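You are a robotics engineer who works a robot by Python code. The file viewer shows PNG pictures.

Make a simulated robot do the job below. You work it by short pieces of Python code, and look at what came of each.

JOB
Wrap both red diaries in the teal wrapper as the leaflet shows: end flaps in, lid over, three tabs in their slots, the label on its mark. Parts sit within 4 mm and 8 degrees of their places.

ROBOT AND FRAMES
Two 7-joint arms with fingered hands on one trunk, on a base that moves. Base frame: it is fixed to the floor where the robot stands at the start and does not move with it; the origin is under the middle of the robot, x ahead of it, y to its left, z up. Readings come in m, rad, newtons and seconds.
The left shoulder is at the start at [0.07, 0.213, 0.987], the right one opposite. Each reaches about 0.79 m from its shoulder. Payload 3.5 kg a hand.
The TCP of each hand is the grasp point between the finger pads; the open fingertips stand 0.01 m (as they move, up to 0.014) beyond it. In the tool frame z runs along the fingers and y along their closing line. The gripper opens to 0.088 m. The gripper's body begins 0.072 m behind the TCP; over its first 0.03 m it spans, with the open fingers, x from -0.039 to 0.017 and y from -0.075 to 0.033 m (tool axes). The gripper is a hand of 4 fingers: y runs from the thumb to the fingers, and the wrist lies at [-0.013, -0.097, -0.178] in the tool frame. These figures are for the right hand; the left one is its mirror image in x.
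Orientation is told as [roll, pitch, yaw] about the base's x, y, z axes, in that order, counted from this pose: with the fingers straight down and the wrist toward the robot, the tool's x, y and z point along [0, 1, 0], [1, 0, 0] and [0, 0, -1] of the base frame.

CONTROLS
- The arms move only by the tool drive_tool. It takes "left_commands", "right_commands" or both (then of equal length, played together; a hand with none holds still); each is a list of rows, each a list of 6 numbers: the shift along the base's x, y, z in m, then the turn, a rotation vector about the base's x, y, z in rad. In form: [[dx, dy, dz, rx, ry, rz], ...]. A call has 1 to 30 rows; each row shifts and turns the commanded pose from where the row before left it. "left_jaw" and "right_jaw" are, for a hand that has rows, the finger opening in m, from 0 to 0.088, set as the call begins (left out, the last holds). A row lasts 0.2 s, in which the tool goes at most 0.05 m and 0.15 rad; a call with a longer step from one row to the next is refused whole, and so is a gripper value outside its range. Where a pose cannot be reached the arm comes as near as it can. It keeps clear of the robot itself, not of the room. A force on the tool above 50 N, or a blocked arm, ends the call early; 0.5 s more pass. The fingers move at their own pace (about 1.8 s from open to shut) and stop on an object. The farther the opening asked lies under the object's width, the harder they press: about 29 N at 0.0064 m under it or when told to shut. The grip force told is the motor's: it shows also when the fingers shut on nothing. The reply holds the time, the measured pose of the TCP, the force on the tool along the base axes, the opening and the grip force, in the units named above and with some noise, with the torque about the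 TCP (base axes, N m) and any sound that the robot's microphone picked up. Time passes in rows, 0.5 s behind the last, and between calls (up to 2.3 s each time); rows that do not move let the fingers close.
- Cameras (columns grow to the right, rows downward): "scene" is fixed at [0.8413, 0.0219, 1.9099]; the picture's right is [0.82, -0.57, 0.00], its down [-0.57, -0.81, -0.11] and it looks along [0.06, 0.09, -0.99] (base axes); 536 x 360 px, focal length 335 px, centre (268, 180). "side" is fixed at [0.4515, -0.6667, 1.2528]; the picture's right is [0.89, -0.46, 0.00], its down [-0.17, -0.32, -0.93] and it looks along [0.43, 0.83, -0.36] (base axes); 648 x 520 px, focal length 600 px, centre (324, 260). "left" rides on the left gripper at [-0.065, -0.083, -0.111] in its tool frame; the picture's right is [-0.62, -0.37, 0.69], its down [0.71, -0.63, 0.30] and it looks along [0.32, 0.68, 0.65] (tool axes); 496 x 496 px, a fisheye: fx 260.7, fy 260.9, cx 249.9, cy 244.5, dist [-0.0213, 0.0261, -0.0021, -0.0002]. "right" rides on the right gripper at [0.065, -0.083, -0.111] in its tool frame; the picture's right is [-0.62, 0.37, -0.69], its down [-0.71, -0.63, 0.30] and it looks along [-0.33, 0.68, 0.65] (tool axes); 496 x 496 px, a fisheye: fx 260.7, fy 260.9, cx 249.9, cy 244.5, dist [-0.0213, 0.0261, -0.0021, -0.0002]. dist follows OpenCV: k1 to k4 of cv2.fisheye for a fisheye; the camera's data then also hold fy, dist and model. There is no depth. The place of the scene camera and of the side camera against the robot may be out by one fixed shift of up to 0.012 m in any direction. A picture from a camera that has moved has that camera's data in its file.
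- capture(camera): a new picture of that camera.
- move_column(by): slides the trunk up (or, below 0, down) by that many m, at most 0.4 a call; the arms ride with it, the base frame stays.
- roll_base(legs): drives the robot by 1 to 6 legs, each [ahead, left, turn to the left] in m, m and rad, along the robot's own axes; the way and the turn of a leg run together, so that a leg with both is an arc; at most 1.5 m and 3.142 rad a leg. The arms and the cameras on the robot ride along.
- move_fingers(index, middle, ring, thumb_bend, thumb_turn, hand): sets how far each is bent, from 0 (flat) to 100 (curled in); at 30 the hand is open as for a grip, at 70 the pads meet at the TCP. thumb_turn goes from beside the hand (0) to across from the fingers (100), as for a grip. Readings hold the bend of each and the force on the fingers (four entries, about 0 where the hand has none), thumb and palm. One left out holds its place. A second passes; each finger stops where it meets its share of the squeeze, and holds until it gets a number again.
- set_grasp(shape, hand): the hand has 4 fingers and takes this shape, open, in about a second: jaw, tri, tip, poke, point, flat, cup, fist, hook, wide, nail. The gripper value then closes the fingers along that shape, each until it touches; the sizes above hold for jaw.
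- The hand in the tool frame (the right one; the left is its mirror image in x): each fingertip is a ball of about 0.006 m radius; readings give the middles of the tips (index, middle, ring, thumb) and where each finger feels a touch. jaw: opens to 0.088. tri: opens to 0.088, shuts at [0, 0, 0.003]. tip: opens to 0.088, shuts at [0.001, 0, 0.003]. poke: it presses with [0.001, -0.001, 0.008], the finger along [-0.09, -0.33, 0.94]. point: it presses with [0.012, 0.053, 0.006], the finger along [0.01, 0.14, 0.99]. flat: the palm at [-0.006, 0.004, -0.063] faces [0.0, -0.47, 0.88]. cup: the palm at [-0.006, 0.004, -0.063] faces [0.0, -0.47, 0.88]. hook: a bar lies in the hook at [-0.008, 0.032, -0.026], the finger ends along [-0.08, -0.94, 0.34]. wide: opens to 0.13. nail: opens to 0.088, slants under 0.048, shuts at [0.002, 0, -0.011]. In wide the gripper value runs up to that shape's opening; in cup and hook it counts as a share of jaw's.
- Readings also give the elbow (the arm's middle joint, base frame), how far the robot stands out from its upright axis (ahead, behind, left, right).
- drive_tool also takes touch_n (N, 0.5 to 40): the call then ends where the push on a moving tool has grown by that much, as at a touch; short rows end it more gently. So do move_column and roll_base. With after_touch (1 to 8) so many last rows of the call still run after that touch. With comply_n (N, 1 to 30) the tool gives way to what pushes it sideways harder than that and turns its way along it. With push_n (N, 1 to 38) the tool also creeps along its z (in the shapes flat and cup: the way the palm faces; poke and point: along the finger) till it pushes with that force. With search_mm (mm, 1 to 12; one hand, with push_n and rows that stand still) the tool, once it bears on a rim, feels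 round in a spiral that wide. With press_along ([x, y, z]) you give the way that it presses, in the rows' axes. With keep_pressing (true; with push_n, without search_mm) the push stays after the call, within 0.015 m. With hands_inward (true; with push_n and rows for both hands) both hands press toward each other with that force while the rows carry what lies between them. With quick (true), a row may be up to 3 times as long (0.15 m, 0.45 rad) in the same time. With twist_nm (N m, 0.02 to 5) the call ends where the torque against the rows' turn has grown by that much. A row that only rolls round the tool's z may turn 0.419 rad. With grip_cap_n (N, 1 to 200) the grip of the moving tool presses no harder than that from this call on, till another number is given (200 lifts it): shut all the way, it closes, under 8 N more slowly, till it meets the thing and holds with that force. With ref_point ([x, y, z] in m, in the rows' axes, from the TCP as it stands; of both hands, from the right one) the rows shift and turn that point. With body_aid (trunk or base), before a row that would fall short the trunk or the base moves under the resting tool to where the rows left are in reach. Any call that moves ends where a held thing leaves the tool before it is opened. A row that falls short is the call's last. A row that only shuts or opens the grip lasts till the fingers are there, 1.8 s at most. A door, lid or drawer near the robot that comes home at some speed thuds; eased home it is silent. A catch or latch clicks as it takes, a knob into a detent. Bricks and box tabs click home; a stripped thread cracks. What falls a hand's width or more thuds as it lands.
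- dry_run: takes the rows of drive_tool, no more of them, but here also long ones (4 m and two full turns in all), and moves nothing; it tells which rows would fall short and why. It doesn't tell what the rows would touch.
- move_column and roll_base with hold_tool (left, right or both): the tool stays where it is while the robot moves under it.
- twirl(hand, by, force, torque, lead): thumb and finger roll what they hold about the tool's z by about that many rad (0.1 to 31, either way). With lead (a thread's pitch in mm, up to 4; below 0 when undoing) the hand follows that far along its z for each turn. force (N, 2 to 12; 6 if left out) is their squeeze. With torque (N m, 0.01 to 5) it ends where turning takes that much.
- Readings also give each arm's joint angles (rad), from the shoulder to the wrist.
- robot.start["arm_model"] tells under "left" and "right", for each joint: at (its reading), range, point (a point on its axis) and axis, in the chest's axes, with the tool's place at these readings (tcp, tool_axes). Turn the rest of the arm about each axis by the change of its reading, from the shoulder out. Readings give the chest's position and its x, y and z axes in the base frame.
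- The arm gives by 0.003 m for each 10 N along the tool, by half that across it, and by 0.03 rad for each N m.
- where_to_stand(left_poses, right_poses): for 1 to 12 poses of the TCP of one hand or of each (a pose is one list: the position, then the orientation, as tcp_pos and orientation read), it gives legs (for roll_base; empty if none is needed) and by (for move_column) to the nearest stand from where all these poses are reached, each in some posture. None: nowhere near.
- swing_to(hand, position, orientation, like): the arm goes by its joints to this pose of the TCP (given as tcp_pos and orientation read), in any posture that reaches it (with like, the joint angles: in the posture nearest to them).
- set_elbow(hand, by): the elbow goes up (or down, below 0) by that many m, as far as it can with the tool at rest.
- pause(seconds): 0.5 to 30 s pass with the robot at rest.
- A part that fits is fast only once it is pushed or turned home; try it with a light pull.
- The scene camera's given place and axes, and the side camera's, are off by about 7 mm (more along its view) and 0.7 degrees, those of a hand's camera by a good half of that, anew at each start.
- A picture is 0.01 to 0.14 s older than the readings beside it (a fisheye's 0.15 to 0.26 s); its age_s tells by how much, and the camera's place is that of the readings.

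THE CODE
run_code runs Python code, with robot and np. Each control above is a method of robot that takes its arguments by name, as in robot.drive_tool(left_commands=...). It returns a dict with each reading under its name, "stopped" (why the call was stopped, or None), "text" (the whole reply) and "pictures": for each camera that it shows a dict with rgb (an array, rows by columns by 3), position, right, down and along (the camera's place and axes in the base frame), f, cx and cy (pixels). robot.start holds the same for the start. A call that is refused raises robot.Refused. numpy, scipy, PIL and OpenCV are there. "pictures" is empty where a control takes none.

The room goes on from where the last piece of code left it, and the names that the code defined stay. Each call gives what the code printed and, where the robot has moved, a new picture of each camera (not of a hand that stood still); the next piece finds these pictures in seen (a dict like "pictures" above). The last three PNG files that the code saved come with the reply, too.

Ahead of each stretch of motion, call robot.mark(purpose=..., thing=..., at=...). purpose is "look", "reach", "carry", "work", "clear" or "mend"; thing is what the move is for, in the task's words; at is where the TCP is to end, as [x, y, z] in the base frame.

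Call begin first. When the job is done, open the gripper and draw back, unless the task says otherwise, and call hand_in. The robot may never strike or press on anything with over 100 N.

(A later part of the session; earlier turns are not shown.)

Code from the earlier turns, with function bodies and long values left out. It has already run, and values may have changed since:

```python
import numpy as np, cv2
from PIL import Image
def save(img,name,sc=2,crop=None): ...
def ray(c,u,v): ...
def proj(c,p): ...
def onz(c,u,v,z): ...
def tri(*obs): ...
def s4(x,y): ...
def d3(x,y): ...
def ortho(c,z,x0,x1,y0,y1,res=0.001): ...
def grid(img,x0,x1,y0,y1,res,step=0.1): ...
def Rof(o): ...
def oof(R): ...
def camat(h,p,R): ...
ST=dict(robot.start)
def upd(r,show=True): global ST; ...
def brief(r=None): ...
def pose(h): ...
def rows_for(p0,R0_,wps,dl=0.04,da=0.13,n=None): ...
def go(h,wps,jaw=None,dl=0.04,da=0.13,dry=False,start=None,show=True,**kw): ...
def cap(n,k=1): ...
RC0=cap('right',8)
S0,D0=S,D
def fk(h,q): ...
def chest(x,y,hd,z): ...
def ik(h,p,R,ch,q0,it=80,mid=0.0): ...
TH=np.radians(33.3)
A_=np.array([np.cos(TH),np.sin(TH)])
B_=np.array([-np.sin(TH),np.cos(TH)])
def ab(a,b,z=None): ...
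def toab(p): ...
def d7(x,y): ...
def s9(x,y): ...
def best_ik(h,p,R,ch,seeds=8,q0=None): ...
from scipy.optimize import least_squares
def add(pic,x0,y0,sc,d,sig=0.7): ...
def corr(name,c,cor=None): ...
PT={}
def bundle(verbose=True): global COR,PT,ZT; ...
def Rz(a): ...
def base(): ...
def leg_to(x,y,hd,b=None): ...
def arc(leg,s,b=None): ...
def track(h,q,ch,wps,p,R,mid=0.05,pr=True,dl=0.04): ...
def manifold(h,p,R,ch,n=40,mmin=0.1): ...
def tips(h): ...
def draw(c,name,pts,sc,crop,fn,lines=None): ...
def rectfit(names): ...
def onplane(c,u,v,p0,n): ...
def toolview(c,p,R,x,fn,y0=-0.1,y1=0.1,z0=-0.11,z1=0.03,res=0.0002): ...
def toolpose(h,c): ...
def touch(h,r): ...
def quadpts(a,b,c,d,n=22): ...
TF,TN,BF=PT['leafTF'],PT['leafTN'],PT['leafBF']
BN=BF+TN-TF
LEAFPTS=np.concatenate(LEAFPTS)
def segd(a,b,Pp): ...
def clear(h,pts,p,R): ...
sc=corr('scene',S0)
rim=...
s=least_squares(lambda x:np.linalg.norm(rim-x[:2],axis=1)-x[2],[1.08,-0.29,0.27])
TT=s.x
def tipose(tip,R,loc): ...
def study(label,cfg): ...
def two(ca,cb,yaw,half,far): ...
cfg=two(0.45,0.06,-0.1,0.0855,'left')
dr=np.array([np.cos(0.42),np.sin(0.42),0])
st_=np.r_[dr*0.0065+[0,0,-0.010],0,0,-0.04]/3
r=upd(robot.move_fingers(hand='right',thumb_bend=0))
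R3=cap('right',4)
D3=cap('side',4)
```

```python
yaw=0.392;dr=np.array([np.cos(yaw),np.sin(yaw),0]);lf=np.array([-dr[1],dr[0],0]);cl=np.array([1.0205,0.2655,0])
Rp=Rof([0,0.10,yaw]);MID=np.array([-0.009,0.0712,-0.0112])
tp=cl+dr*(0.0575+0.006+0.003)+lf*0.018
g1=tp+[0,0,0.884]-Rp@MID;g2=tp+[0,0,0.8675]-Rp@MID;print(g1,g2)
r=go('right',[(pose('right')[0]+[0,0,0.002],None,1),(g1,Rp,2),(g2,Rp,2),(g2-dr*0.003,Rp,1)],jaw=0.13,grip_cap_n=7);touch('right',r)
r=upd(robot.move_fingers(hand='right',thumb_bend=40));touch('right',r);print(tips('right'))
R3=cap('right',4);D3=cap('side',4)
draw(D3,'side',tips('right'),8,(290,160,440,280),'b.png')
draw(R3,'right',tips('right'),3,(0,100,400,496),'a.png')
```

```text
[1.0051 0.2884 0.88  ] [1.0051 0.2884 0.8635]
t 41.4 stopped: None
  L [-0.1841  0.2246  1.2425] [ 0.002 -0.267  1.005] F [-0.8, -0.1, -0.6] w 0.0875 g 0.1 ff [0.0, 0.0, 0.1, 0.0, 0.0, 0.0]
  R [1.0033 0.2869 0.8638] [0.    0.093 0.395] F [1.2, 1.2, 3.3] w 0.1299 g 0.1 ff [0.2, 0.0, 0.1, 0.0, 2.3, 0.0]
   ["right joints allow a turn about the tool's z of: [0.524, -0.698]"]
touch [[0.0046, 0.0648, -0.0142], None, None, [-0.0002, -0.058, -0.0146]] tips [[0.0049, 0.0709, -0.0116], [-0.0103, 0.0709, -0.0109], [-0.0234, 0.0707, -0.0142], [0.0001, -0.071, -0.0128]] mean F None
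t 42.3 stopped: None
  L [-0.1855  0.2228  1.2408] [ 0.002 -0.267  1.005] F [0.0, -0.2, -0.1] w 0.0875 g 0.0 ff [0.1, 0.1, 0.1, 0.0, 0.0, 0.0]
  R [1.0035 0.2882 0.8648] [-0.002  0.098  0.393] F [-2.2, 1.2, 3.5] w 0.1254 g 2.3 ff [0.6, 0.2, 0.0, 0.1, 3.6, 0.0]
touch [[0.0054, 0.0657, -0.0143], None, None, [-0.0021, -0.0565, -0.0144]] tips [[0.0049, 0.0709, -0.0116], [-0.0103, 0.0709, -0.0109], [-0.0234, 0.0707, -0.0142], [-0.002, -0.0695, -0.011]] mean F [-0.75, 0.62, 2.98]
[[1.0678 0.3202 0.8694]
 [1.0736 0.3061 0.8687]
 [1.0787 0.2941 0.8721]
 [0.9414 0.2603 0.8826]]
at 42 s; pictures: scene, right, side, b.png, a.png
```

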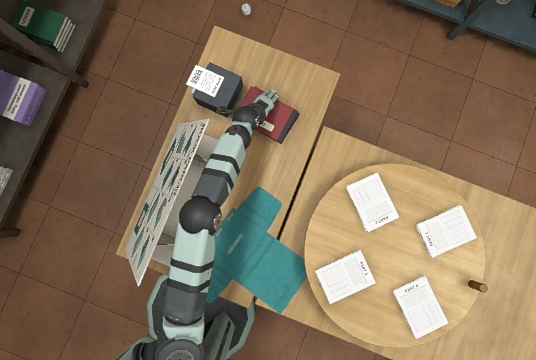

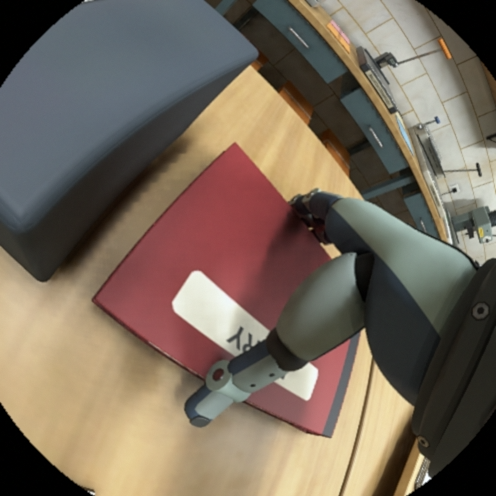

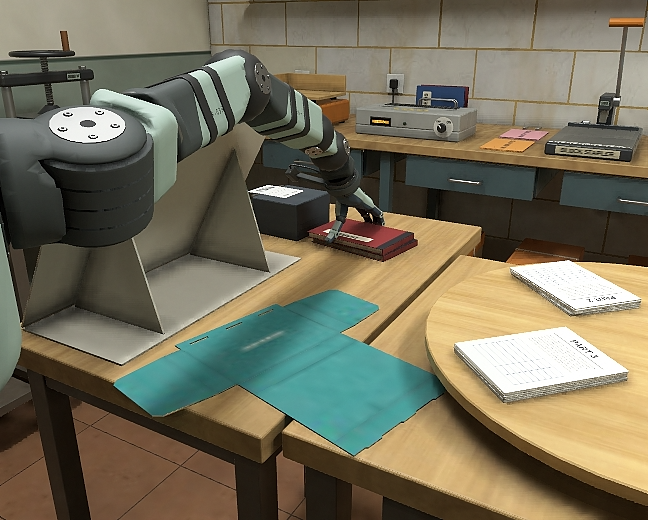

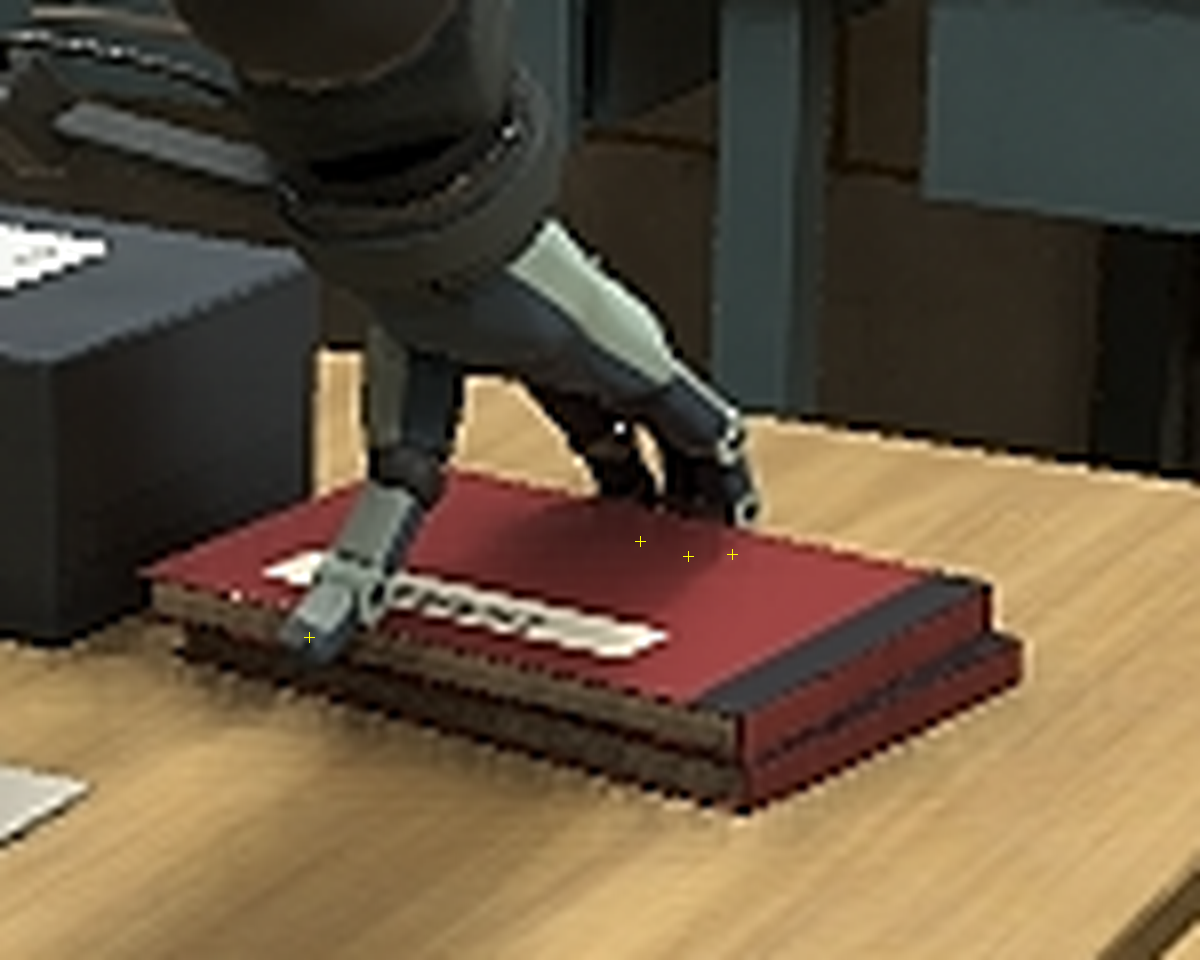

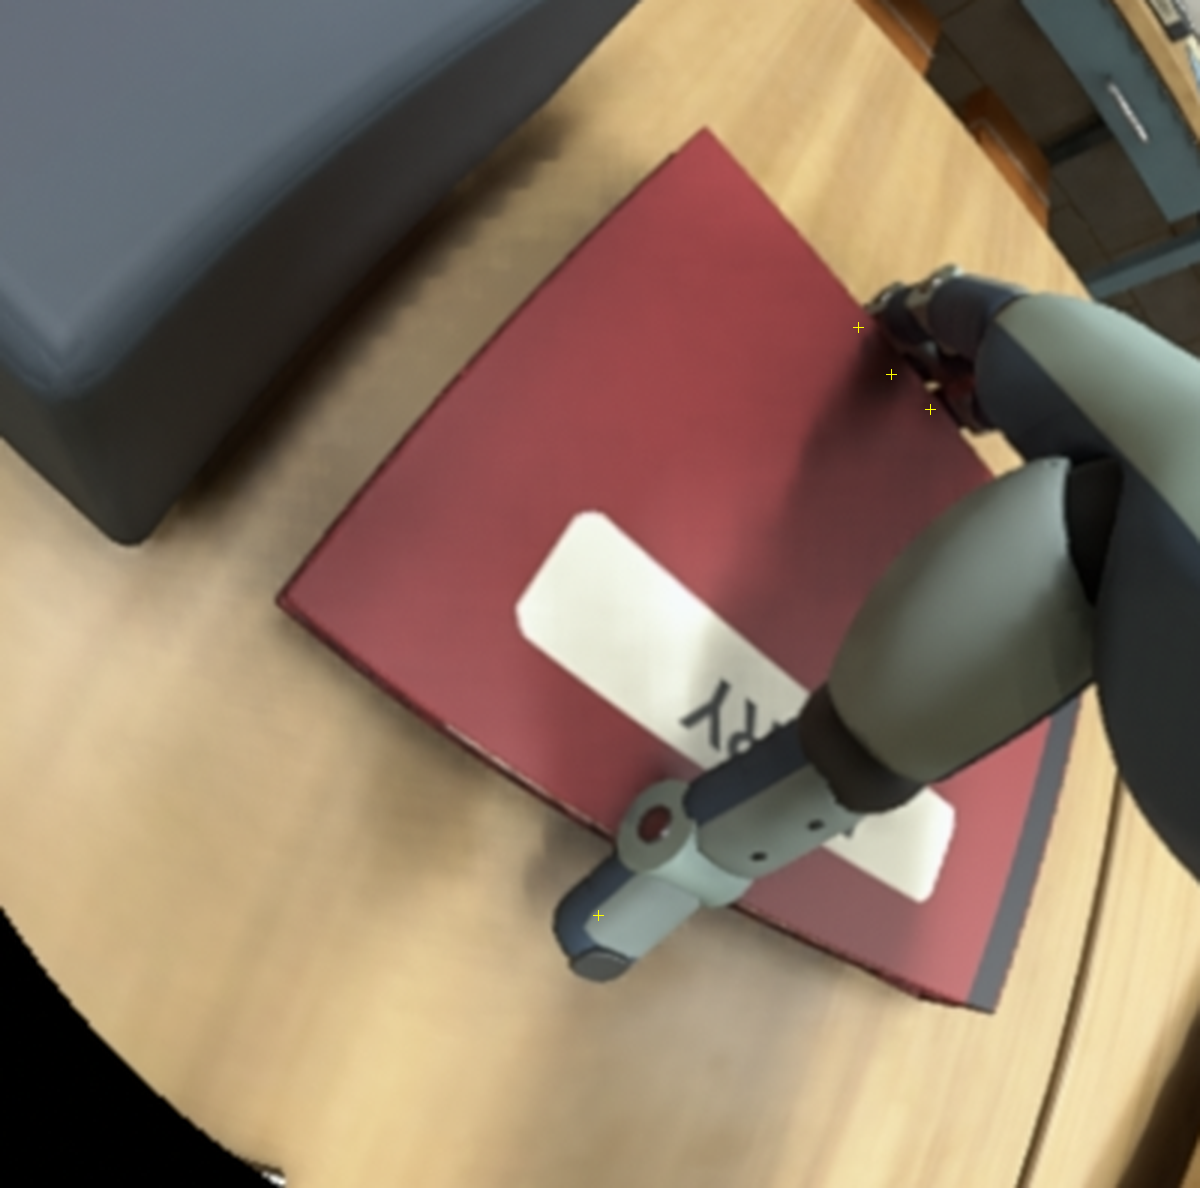

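```python
robot.mark(purpose='carry',thing='both red diaries, slid within reach of both hands',at=[0.93,0.135,0.864])
def planar(h,c0,moves):
    p,R=pose(h);p=p.copy();c=np.array(c0,float);rows=[]
    for (da,db,dy,n) in moves:
        d=np.r_[da*A_+db*B_,0]
        for i in range(n):
            q=c+d/n+Rz(dy/n)@(p-c);c=c+d/n;rows.append([*(q-p),0,0,dy/n]);p=q
    return [[float(x) for x in r] for r in rows]
rows=planar('right',cl,[(-0.006,-0.003,0.005,1),(-0.044,-0.039,0.06,5)])
r=upd(robot.drive_tool(right_commands=rows));touch('right',r);print(tips('right'))
R3=cap('right',4);D3=cap('side',4)
draw(D3,'side',tips('right'),7,(280,160,450,290),'b.png')
draw(R3,'right',tips('right'),3,(0,100,400,496),'a.png')
```

```text
t 44.1 stopped: None
  L [-0.185   0.2233  1.2408] [ 0.002 -0.265  1.004] F [-1.2, 0.0, 0.2] w 0.0875 g 0.0 ff [0.1, 0.0, 0.0, 0.1, 0.0, 0.0]
  R [0.9831 0.224  0.8641] [-0.004  0.095  0.457] F [-0.5, 1.7, 3.5] w 0.1254 g 1.8 ff [1.4, 0.3, 0.1, 0.0, 3.3, 0.0]
   ["right joints allow a turn about the tool's z of: [1.222, -1.047]"]
touch [[0.0047, 0.0656, -0.0139], [-0.0091, 0.0663, -0.0113], None, [-0.0017, -0.0558, -0.0146]] tips [[0.0049, 0.0706, -0.0132], [-0.0096, 0.0709, -0.0127], [-0.0234, 0.0707, -0.0142], [-0.002, -0.0695, -0.011]] mean F None
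[[1.0451 0.26   0.8705]
 [1.0517 0.2471 0.8701]
 [1.0578 0.2347 0.8716]
 [0.9228 0.1922 0.8817]]
at 44 s; pictures: scene, right, side, b.png, a.png
```

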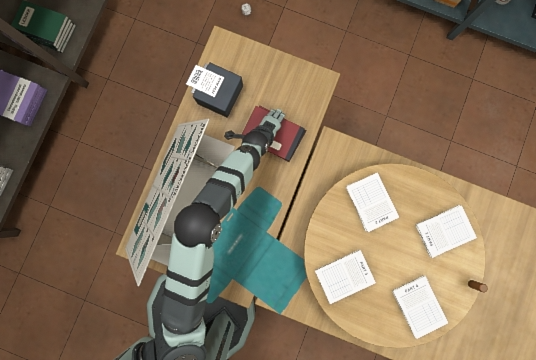

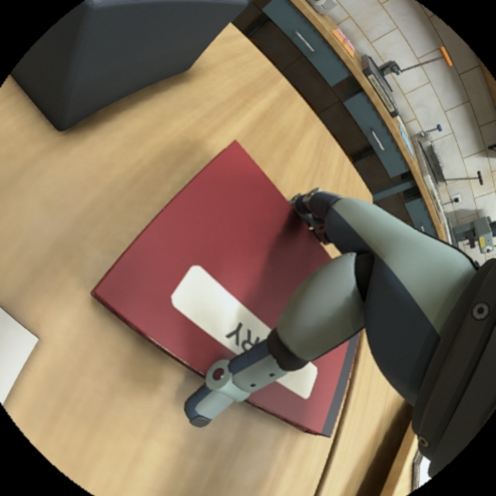

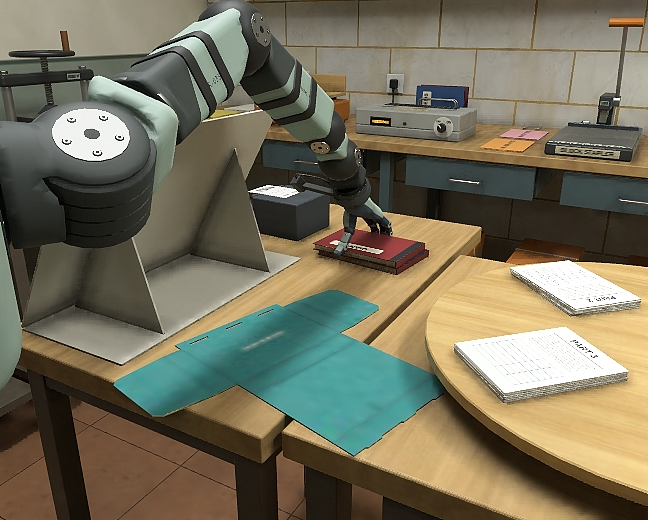

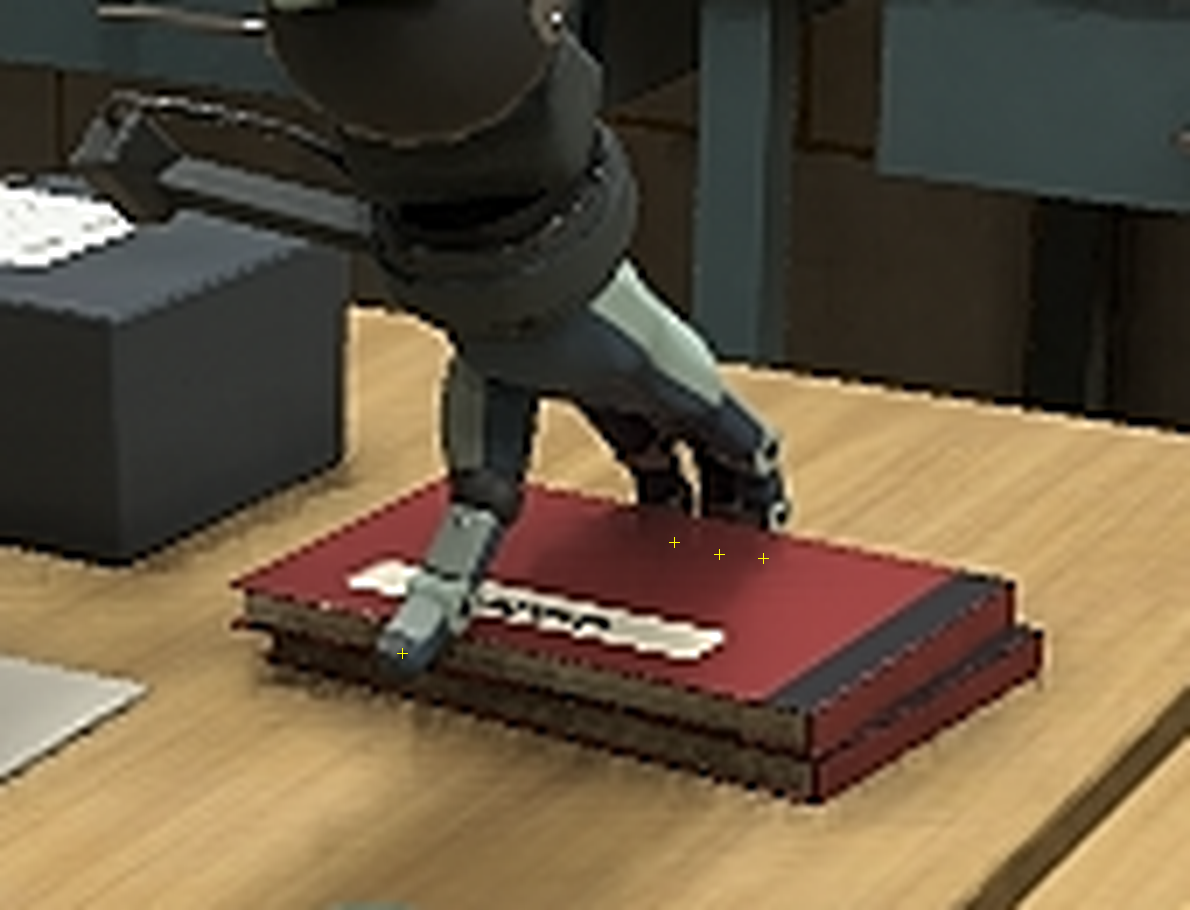

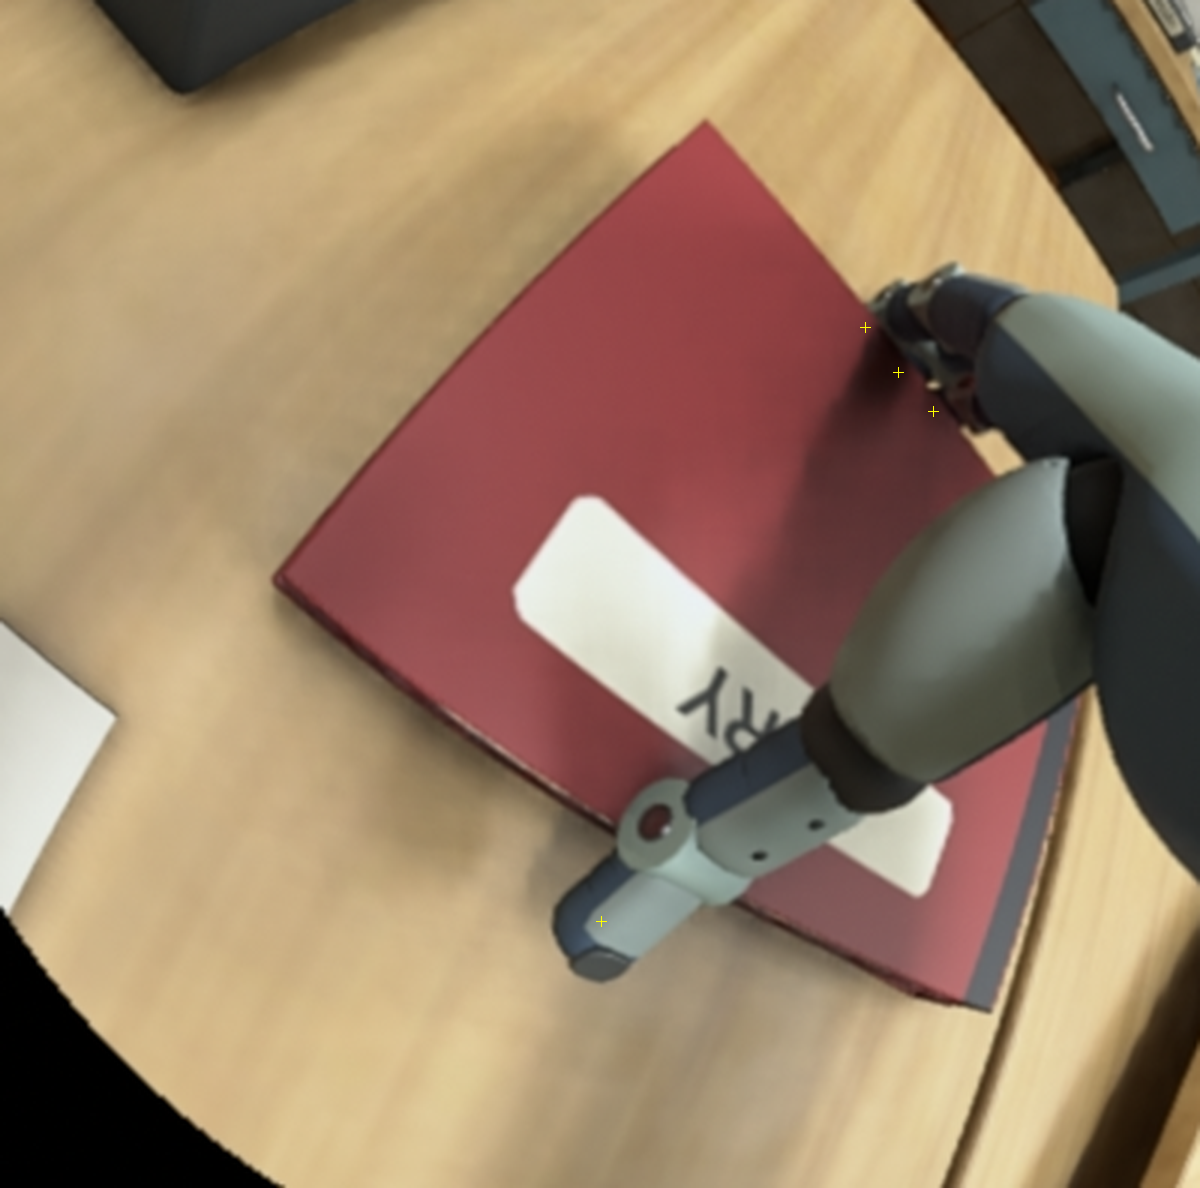

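```python
cs=np.r_[ab(0.515,0.112),0]
rows=planar('right',cs,[(-0.085,-0.024,0.0,5),(-0.016,-0.004,0,2)])
r=upd(robot.drive_tool(right_commands=rows));touch('right',r);print(tips('right'),ST['right_joint angles'],toab(ST['right_elbow']),ST['right_elbow'])
R4=cap('right',4);D4=cap('side',4)
draw(D4,'side',tips('right'),7,(270,190,440,320),'b.png')
draw(R4,'right',[PT[n] for n in PT if n[:2] in('st','ri','t_','t2','bo')],2.6,(0,0,496,496),'a.png')
```

```text
t 46.0 stopped: None
  L [-0.185   0.2231  1.2409] [ 0.001 -0.268  1.005] F [-0.2, -0.7, 0.0] w 0.0875 g 0.0 ff [0.0, 0.0, 0.0, 0.0, 0.0, 0.0]
  R [0.914  0.1455 0.8637] [-0.004  0.095  0.459] F [1.1, 1.7, 3.5] w 0.1255 g 3.6 ff [2.0, 1.0, 0.5, 0.0, 3.0, 0.0]
   ["right joints allow a turn about the tool's z of: [2.443, -2.618]"]
touch [[0.0051, 0.0661, -0.0146], [-0.0095, 0.0669, -0.0113], [-0.0236, 0.0656, -0.0133], [-0.0014, -0.0545, -0.0136]] tips [[0.0048, 0.0717, -0.0131], [-0.0091, 0.0716, -0.0118], [-0.0234, 0.0707, -0.0142], [-0.0017, -0.0691, -0.0106]] mean F None
[[0.977  0.182  0.8699]
 [0.9829 0.1695 0.8687]
 [0.9887 0.1564 0.8712]
 [0.854  0.114  0.8808]] [2.431, 0.581, -0.929, 1.815, -0.171, 0.079, 0.234] [0.1664 0.1636] [0.6832, 0.0551, 1.293]
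at 46 s; pictures: scene, right, side, b.png, a.png
```

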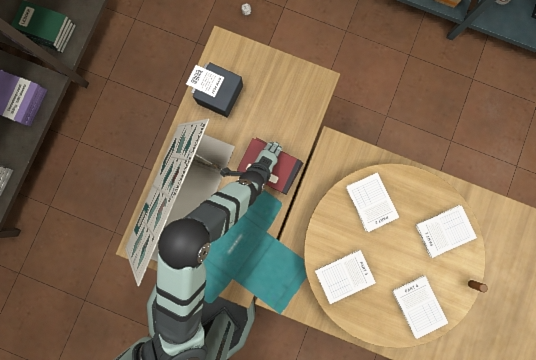

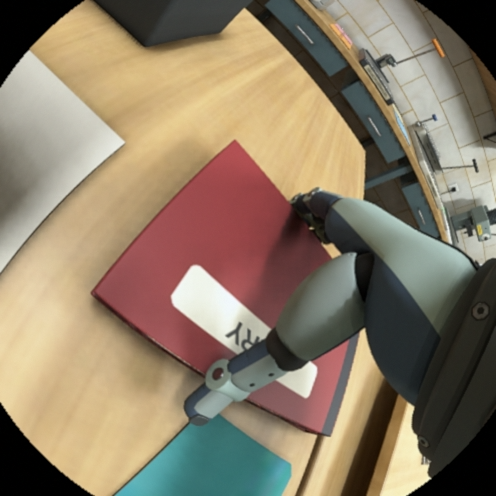

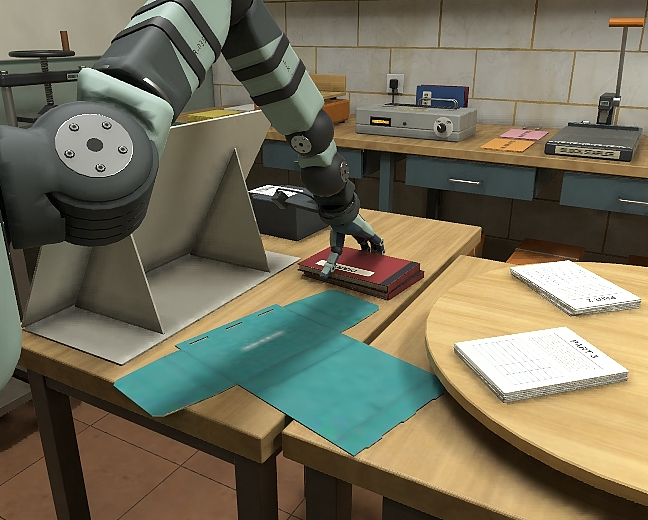

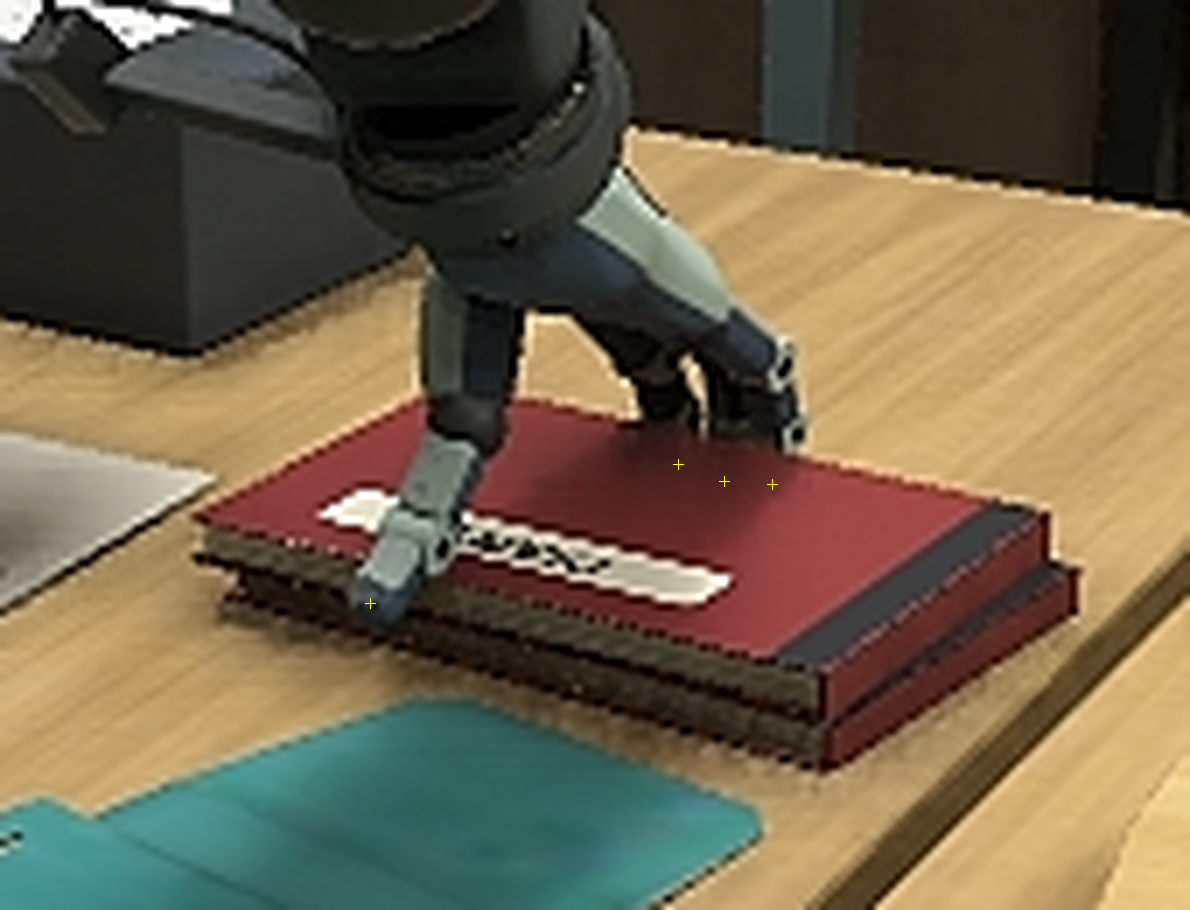

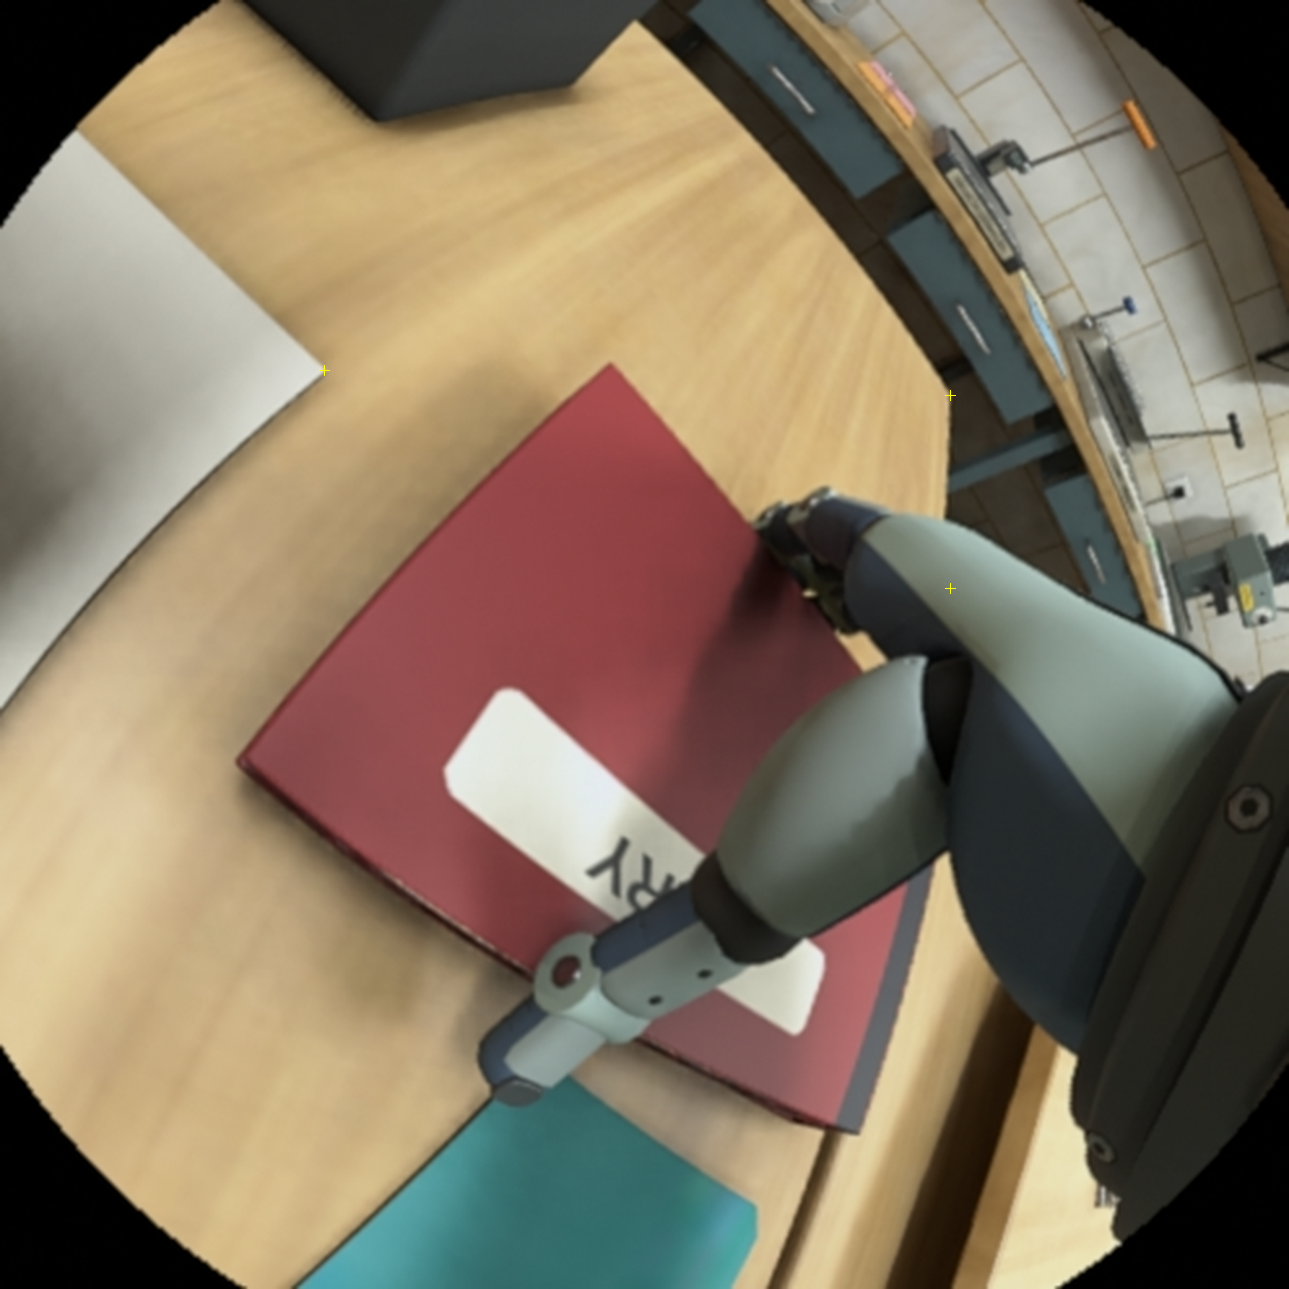

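```python
D=D0;dc=corr('side',D0);rc0=corr('right',RC0)
W0=np.array([0.7023,-0.005]);WH=np.radians(18.3)
def wframe(c,hd): return np.r_[c[:2],0.8615],np.array([np.cos(hd),np.sin(hd),0]),np.array([np.sin(hd),-np.cos(hd),0])
def wview(c,cen,hd,z=0.8615,u0=-0.22,u1=0.22,v0=-0.1,v1=0.28,res=0.0004,step=0.02):
    o,eu,ev=wframe(cen,hd);o[2]=z
    U,V=np.meshgrid(np.arange(u0,u1,res),np.arange(v0,v1,res));uv=proj(c,o+U[...,None]*eu+V[...,None]*ev).astype(np.float32)
    im=cv2.remap(c['rgb'],uv[...,0],uv[...,1],cv2.INTER_CUBIC)
    if step:
        for u in np.arange(np.ceil(u0/step)*step,u1,step):
            for v in np.arange(np.ceil(v0/step)*step,v1,step):
                cv2.drawMarker(im,(int(round((u-u0)/res)),int(round((v-v0)/res))),(255,0,0) if abs(u)<1e-6 or abs(v)<1e-6 else (255,255,0),cv2.MARKER_CROSS,5,1)
    return im
Image.fromarray(wview(dc,W0,WH)).save('a.png');Image.fromarray(wview(rc0,W0,WH)).save('b.png')
```

```text
at 46 s; pictures: a.png, b.png
```

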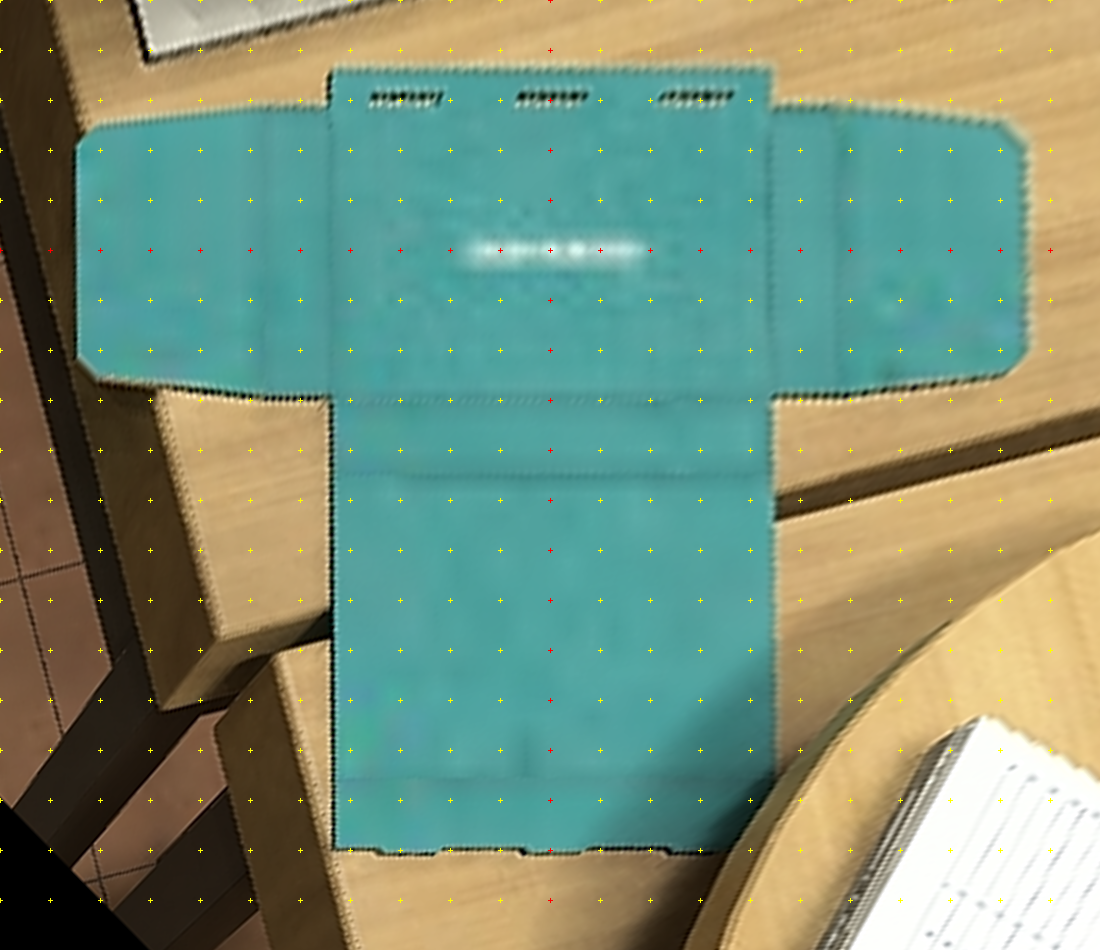

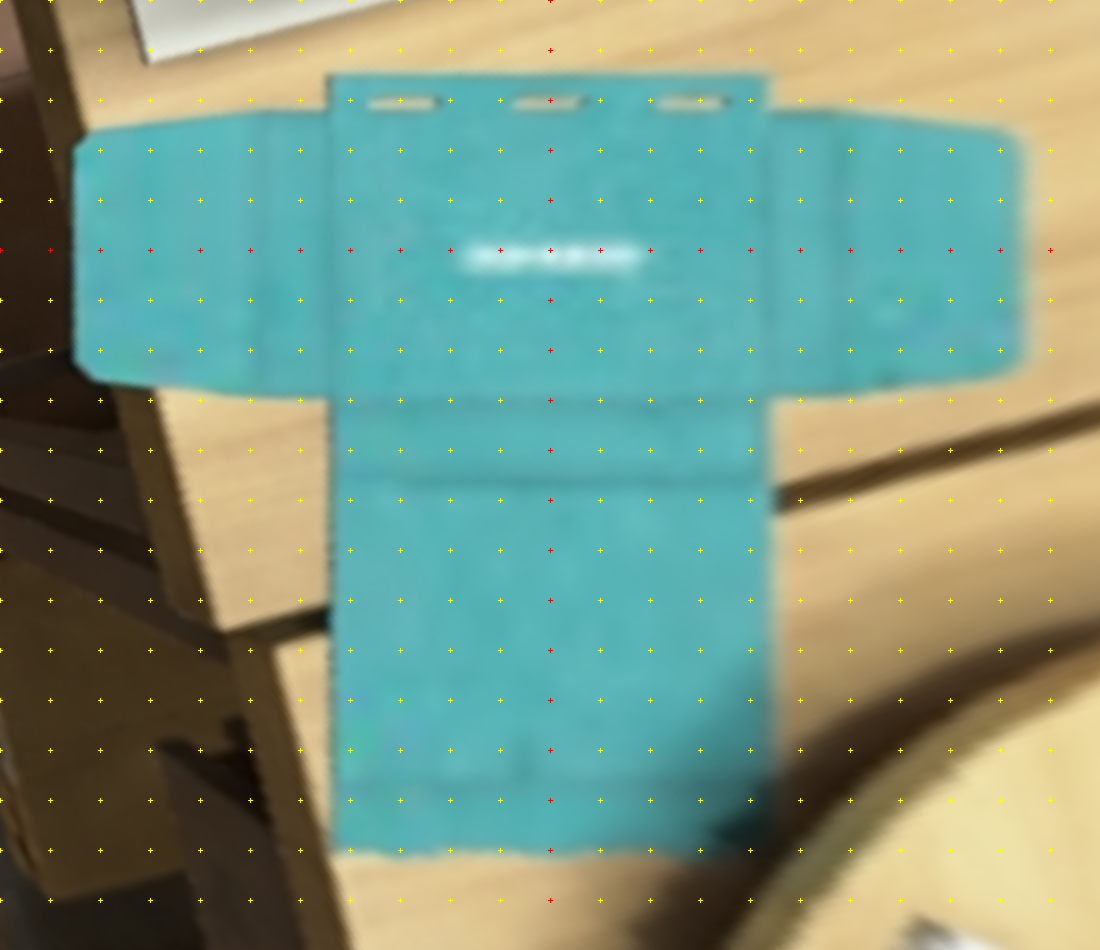

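```python
half=[(0.088,-0.072),(0.088,-0.058),(0.116,-0.058),(0.183,-0.050),(0.190,-0.042),(0.190,0.042),(0.183,0.050),(0.116,0.059),(0.088,0.0595),(0.088,0.24)]
OUT=np.array(half+[(-u,v) for u,v in half[::-1]]+[half[0]])
OUTD=np.concatenate([np.linspace(OUT[i],OUT[i+1],10) for i in range(len(OUT)-1)])
def wab(a0,b0,phi,uv):
    uv=np.atleast_2d(uv);c,s=np.cos(phi),np.sin(phi);return np.c_[a0+uv[:,0]*c-uv[:,1]*s,b0-uv[:,0]*s-uv[:,1]*c]
print(toab(W0),np.degrees(TH-WH))
KEY=[(0.149,0.103,15),(0.125,0.075,28),(0.108,0.045,45),(0.098,0.022,65),(0.092,0.014,92)]
def path(keys,n):
    k=np.array(keys,float);ph=np.linspace(k[0,2],k[-1,2],n);return np.c_[np.interp(ph,k[:,2],k[:,0]),np.interp(ph,k[:,2],k[:,1]),np.radians(ph)]
for a0,b0,ph in path(KEY,12):
    q=wab(a0,b0,ph,OUTD);pl=np.hypot(np.maximum(0.0135-q[:,0],0),np.maximum(0.217-q[:,1],0)).min()
    print(round(np.degrees(ph)),'plate %.3f'%pl,'disc r %.3f'%np.hypot(q[:,0]-0.3015,q[:,1]+0.3505).min(),'amax %.3f'%q[:,0].max(),'com',wab(a0,b0,ph,[0,0.06])[0].round(3),'L',wab(a0,b0,ph,[-0.105,0.0])[0].round(3),'R',wab(a0,b0,ph,[0.105,0])[0].round(3))
B2=np.r_[ab(-0.295,0.08),TH+0.24];ch=chest(*B2,1.19)
def show(h,p,R,ch,n=14,mmin=0.15):
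    m=manifold(h,p,R,ch,n,mmin)
    if not m: print('   none')
    last=None
    for mg,q,pts in m:
        if last is not None and np.abs(q-last).max()<0.35: continue
        last=q;print('   %.2f'%mg,q.round(2),'elb',toab(pts[3]).round(2),pts[3][2].round(2),'clr %.3f'%clear(h,pts,p,R))
for nm,h,p,R in [('L start','left',ab(0.048,0.13,0.87),Rof([0,0.3,TH-0.2])),('L end','left',ab(0.096,0.119,0.87),Rof([0,0.3,TH-0.8])),('R start','right',ab(0.25,0.076,0.87),Rof([0,0.2,TH+0.5])),('R end','right',ab(0.088,-0.091,0.87),Rof([0,0.3,TH+0.1])),('R stack','right',[0.914,0.1455,0.864],Rof([0,0.1,0.459]))]:
    print(nm);show(h,np.array(p),R,ch)
```

```text
[0.1493 0.1029] 14.999999999999996
15 plate 0.022 disc r 0.237 amax 0.343 com [0.133 0.045] L [0.048 0.13 ] R [0.25  0.076]
22 plate 0.021 disc r 0.252 amax 0.328 com [0.114 0.032] L [0.039 0.127] R [0.233 0.049]
29 plate 0.020 disc r 0.276 amax 0.311 com [0.095 0.021] L [0.032 0.124] R [0.216 0.022]
36 plate 0.015 disc r 0.271 amax 0.295 com [0.082 0.012] L [0.032 0.123] R [ 0.202 -0.001]
43 plate 0.008 disc r 0.252 amax 0.278 com [0.069 0.005] L [0.033 0.12 ] R [ 0.187 -0.023]
50 plate 0.005 disc r 0.242 amax 0.261 com [0.06  0.001] L [0.038 0.12 ] R [ 0.173 -0.041]
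57 plate 0.004 disc r 0.239 amax 0.244 com [ 0.052 -0.001] L [0.045 0.119] R [ 0.159 -0.057]
64 plate 0.005 disc r 0.235 amax 0.224 com [ 0.045 -0.003] L [0.052 0.118] R [ 0.145 -0.071]
71 plate 0.003 disc r 0.229 amax 0.204 com [0.04  0.001] L [0.062 0.12 ] R [ 0.131 -0.079]
78 plate 0.004 disc r 0.229 amax 0.184 com [0.036 0.006] L [0.073 0.121] R [ 0.117 -0.085]
85 plate 0.008 disc r 0.235 amax 0.173 com [0.034 0.011] L [0.084 0.121] R [ 0.103 -0.089]
92 plate 0.012 disc r 0.245 amax 0.167 com [0.032 0.016] L [0.096 0.119] R [ 0.088 -0.091]
L start
   none
L end
   0.34 [ 1.52  0.15  1.42  1.74  1.12  0.25 -1.07] elb [0.   0.39] 1.17 clr -0.048
R start
   0.68 [ 1.79  0.5   0.97  1.66  0.78  0.2  -0.69] elb [ 0.11 -0.16] 1.23 clr 0.128
   0.33 [ 2.13 -0.07  0.1   1.72 -0.02  0.03 -0.16] elb [ 0.07 -0.03] 1.32 clr 0.128
R end
   none
R stack
   0.25 [ 1.33 -0.    2.07  0.29  0.82  0.74 -1.41] elb [ 0.1  -0.02] 1.14 clr 0.047
   0.25 [ 1.51 -0.15  0.6   0.35  0.8  -0.34 -0.3 ] elb [0.09 0.02] 1.15 clr 0.047
   0.23 [ 1.64 -0.17  0.21  0.63  0.5  -0.44  0.15] elb [0.09 0.01] 1.18 clr 0.047
   0.16 [ 1.43 -0.24 -1.35  0.21 -0.84 -0.37  1.77] elb [ 0.09 -0.  ] 1.14 clr 0.047
at 46 s; pictures: none, as the robot has not moved
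```

```python
FL_=np.array([0.009,0.089,-0.03])
def flat(h,tip,yaw,pitch,roll=0): 
    R=Rof([roll,pitch,yaw]);return np.array(tip)-R@(FL_*[-1 if h=='right' else 1,1,1]),R
tests=[('L start','left',ab(0.048,0.13,0.87),Rof([0,0.1,TH+0.2])),('L end','left',ab(0.096,0.119,0.87),Rof([0,0.1,TH-0.5])),('R start','right',ab(0.25,0.076,0.87),Rof([0,0.0,TH+0.6])),('R end','right',ab(0.088,-0.091,0.87),Rof([0,0.1,TH])),
('L grip','left',*flat('left',ab(0.245,0.15,0.868),TH+np.pi/2,1.15)),('R grip','right',*flat('right',ab(0.245,-0.03,0.868),TH-np.pi/2,1.15)),
('L put','left',*flat('left',ab(0.03,0.105,0.868),TH+np.pi/2,1.15)),('R put','right',*flat('right',ab(0.03,-0.078,0.868),TH-np.pi/2,1.15))]
for stand in [(-0.40,-0.02,0.05,1.24),(-0.32,-0.02,0.0,1.24)]:
    ch=chest(*ab(*stand[:2]),TH+stand[2],stand[3]);print('STAND',stand)
    for nm,h,p,R in tests:
        print(nm);show(h,np.array(p),R,ch,10,0.1)
```

```text
STAND (-0.4, -0.02, 0.05, 1.24)
L start
   0.56 [1.78 0.32 0.78 1.95 0.89 0.6  0.13] elb [-0.06  0.28] 1.28 clr 0.040
   0.18 [ 2.04 -0.23  0.21  1.99  0.33  0.45  0.49] elb [-0.07  0.14] 1.35 clr 0.064
L end
   0.59 [ 1.94  0.19  0.31  1.76  0.02  0.24 -0.68] elb [-0.06  0.25] 1.32 clr 0.015
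R start
   none
R end
   0.18 [ 1.2   0.49  1.64  1.74  1.29  0.85 -0.43] elb [-0.06 -0.33] 1.14 clr 0.266
   0.52 [ 1.65  0.35  0.99  1.8   0.94  0.58 -0.13] elb [-0.03 -0.29] 1.25 clr 0.266
L grip
   none
R grip
   none
L put
   0.18 [1.12 0.66 1.93 1.75 1.29 0.04 0.92] elb [-0.12  0.37] 1.14 clr -0.005
   0.68 [ 1.66  0.65  1.12  1.83  0.71 -0.19  1.15] elb [-0.1   0.36] 1.25 clr -0.005
R put
   0.55 [ 1.45  0.65  1.43  1.86  0.91 -0.01  1.22] elb [-0.06 -0.37] 1.21 clr 0.292
   0.62 [ 1.74  0.56  0.99  1.89  0.57 -0.1   1.36] elb [-0.05 -0.35] 1.27 clr 0.292
   0.52 [ 2.09  0.11  0.28  1.91 -0.2  -0.15  1.69] elb [-0.05 -0.24] 1.36 clr 0.292
STAND (-0.32, -0.02, 0.0, 1.24)
L start
   0.22 [ 0.11  0.65  2.31  2.29 -0.35  1.63 -2.32] elb [-0.2   0.35] 1.0 clr 0.064
L end
   0.44 [ 0.96  0.89  1.83  2.07  0.98  0.69 -1.26] elb [-0.08  0.4 ] 1.13 clr -0.022
   0.40 [ 2.04  0.02  0.03  2.11 -0.26  0.54 -0.59] elb [0.02 0.2 ] 1.35 clr 0.033
R start
   0.40 [ 1.03 -0.    1.99  1.    0.76  0.68 -1.82] elb [ 0.01 -0.21] 1.1 clr 0.138
   0.41 [ 1.24  0.    1.58  1.01  0.73  0.45 -1.44] elb [ 0.03 -0.21] 1.15 clr 0.138
R end
   0.12 [ 0.46  0.43  1.92  2.05 -0.99  1.65 -2.88] elb [-0.12 -0.33] 0.99 clr 0.266
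   0.34 [ 0.28  0.4   2.22  2.09 -0.41  1.61 -2.57] elb [-0.16 -0.33] 0.97 clr 0.266
   0.16 [1.47 0.35 1.2  2.02 1.3  0.79 0.11] elb [ 0.03 -0.31] 1.2 clr 0.266
   0.46 [1.76 0.15 0.82 2.05 0.98 0.66 0.26] elb [ 0.04 -0.26] 1.28 clr 0.266
L grip
   0.53 [ 1.55  0.48  1.24  1.08  0.94 -0.54  0.73] elb [0.02 0.31] 1.23 clr -0.028
   0.54 [ 1.86  0.14  0.02  1.18 -0.57 -0.66  1.8 ] elb [0.04 0.23] 1.3 clr -0.005
   0.28 [ 1.73 -0.07 -0.52  0.96 -1.18 -0.38  2.28] elb [0.04 0.19] 1.26 clr 0.001
R grip
   0.48 [ 1.48  0.1   1.39  0.86  0.99 -0.4   0.86] elb [ 0.04 -0.23] 1.21 clr 0.254
   0.48 [ 1.67  0.08  0.9   1.04  0.49 -0.6   1.31] elb [ 0.04 -0.24] 1.25 clr 0.254
L put
   0.32 [1.5  0.88 1.3  2.2  0.84 0.06 1.22] elb [-0.04  0.4 ] 1.22 clr -0.029
   0.18 [ 2.14 -0.22 -0.22  2.2  -0.81  0.06  1.6 ] elb [0.01 0.13] 1.37 clr 0.046
R put
   0.38 [1.42 0.65 1.41 2.14 0.91 0.16 1.37] elb [-0.   -0.39] 1.2 clr 0.292
   0.35 [1.81 0.5  0.88 2.16 0.47 0.09 1.49] elb [ 0.01 -0.36] 1.29 clr 0.292
at 46 s; pictures: none, as the robot has not moved
```

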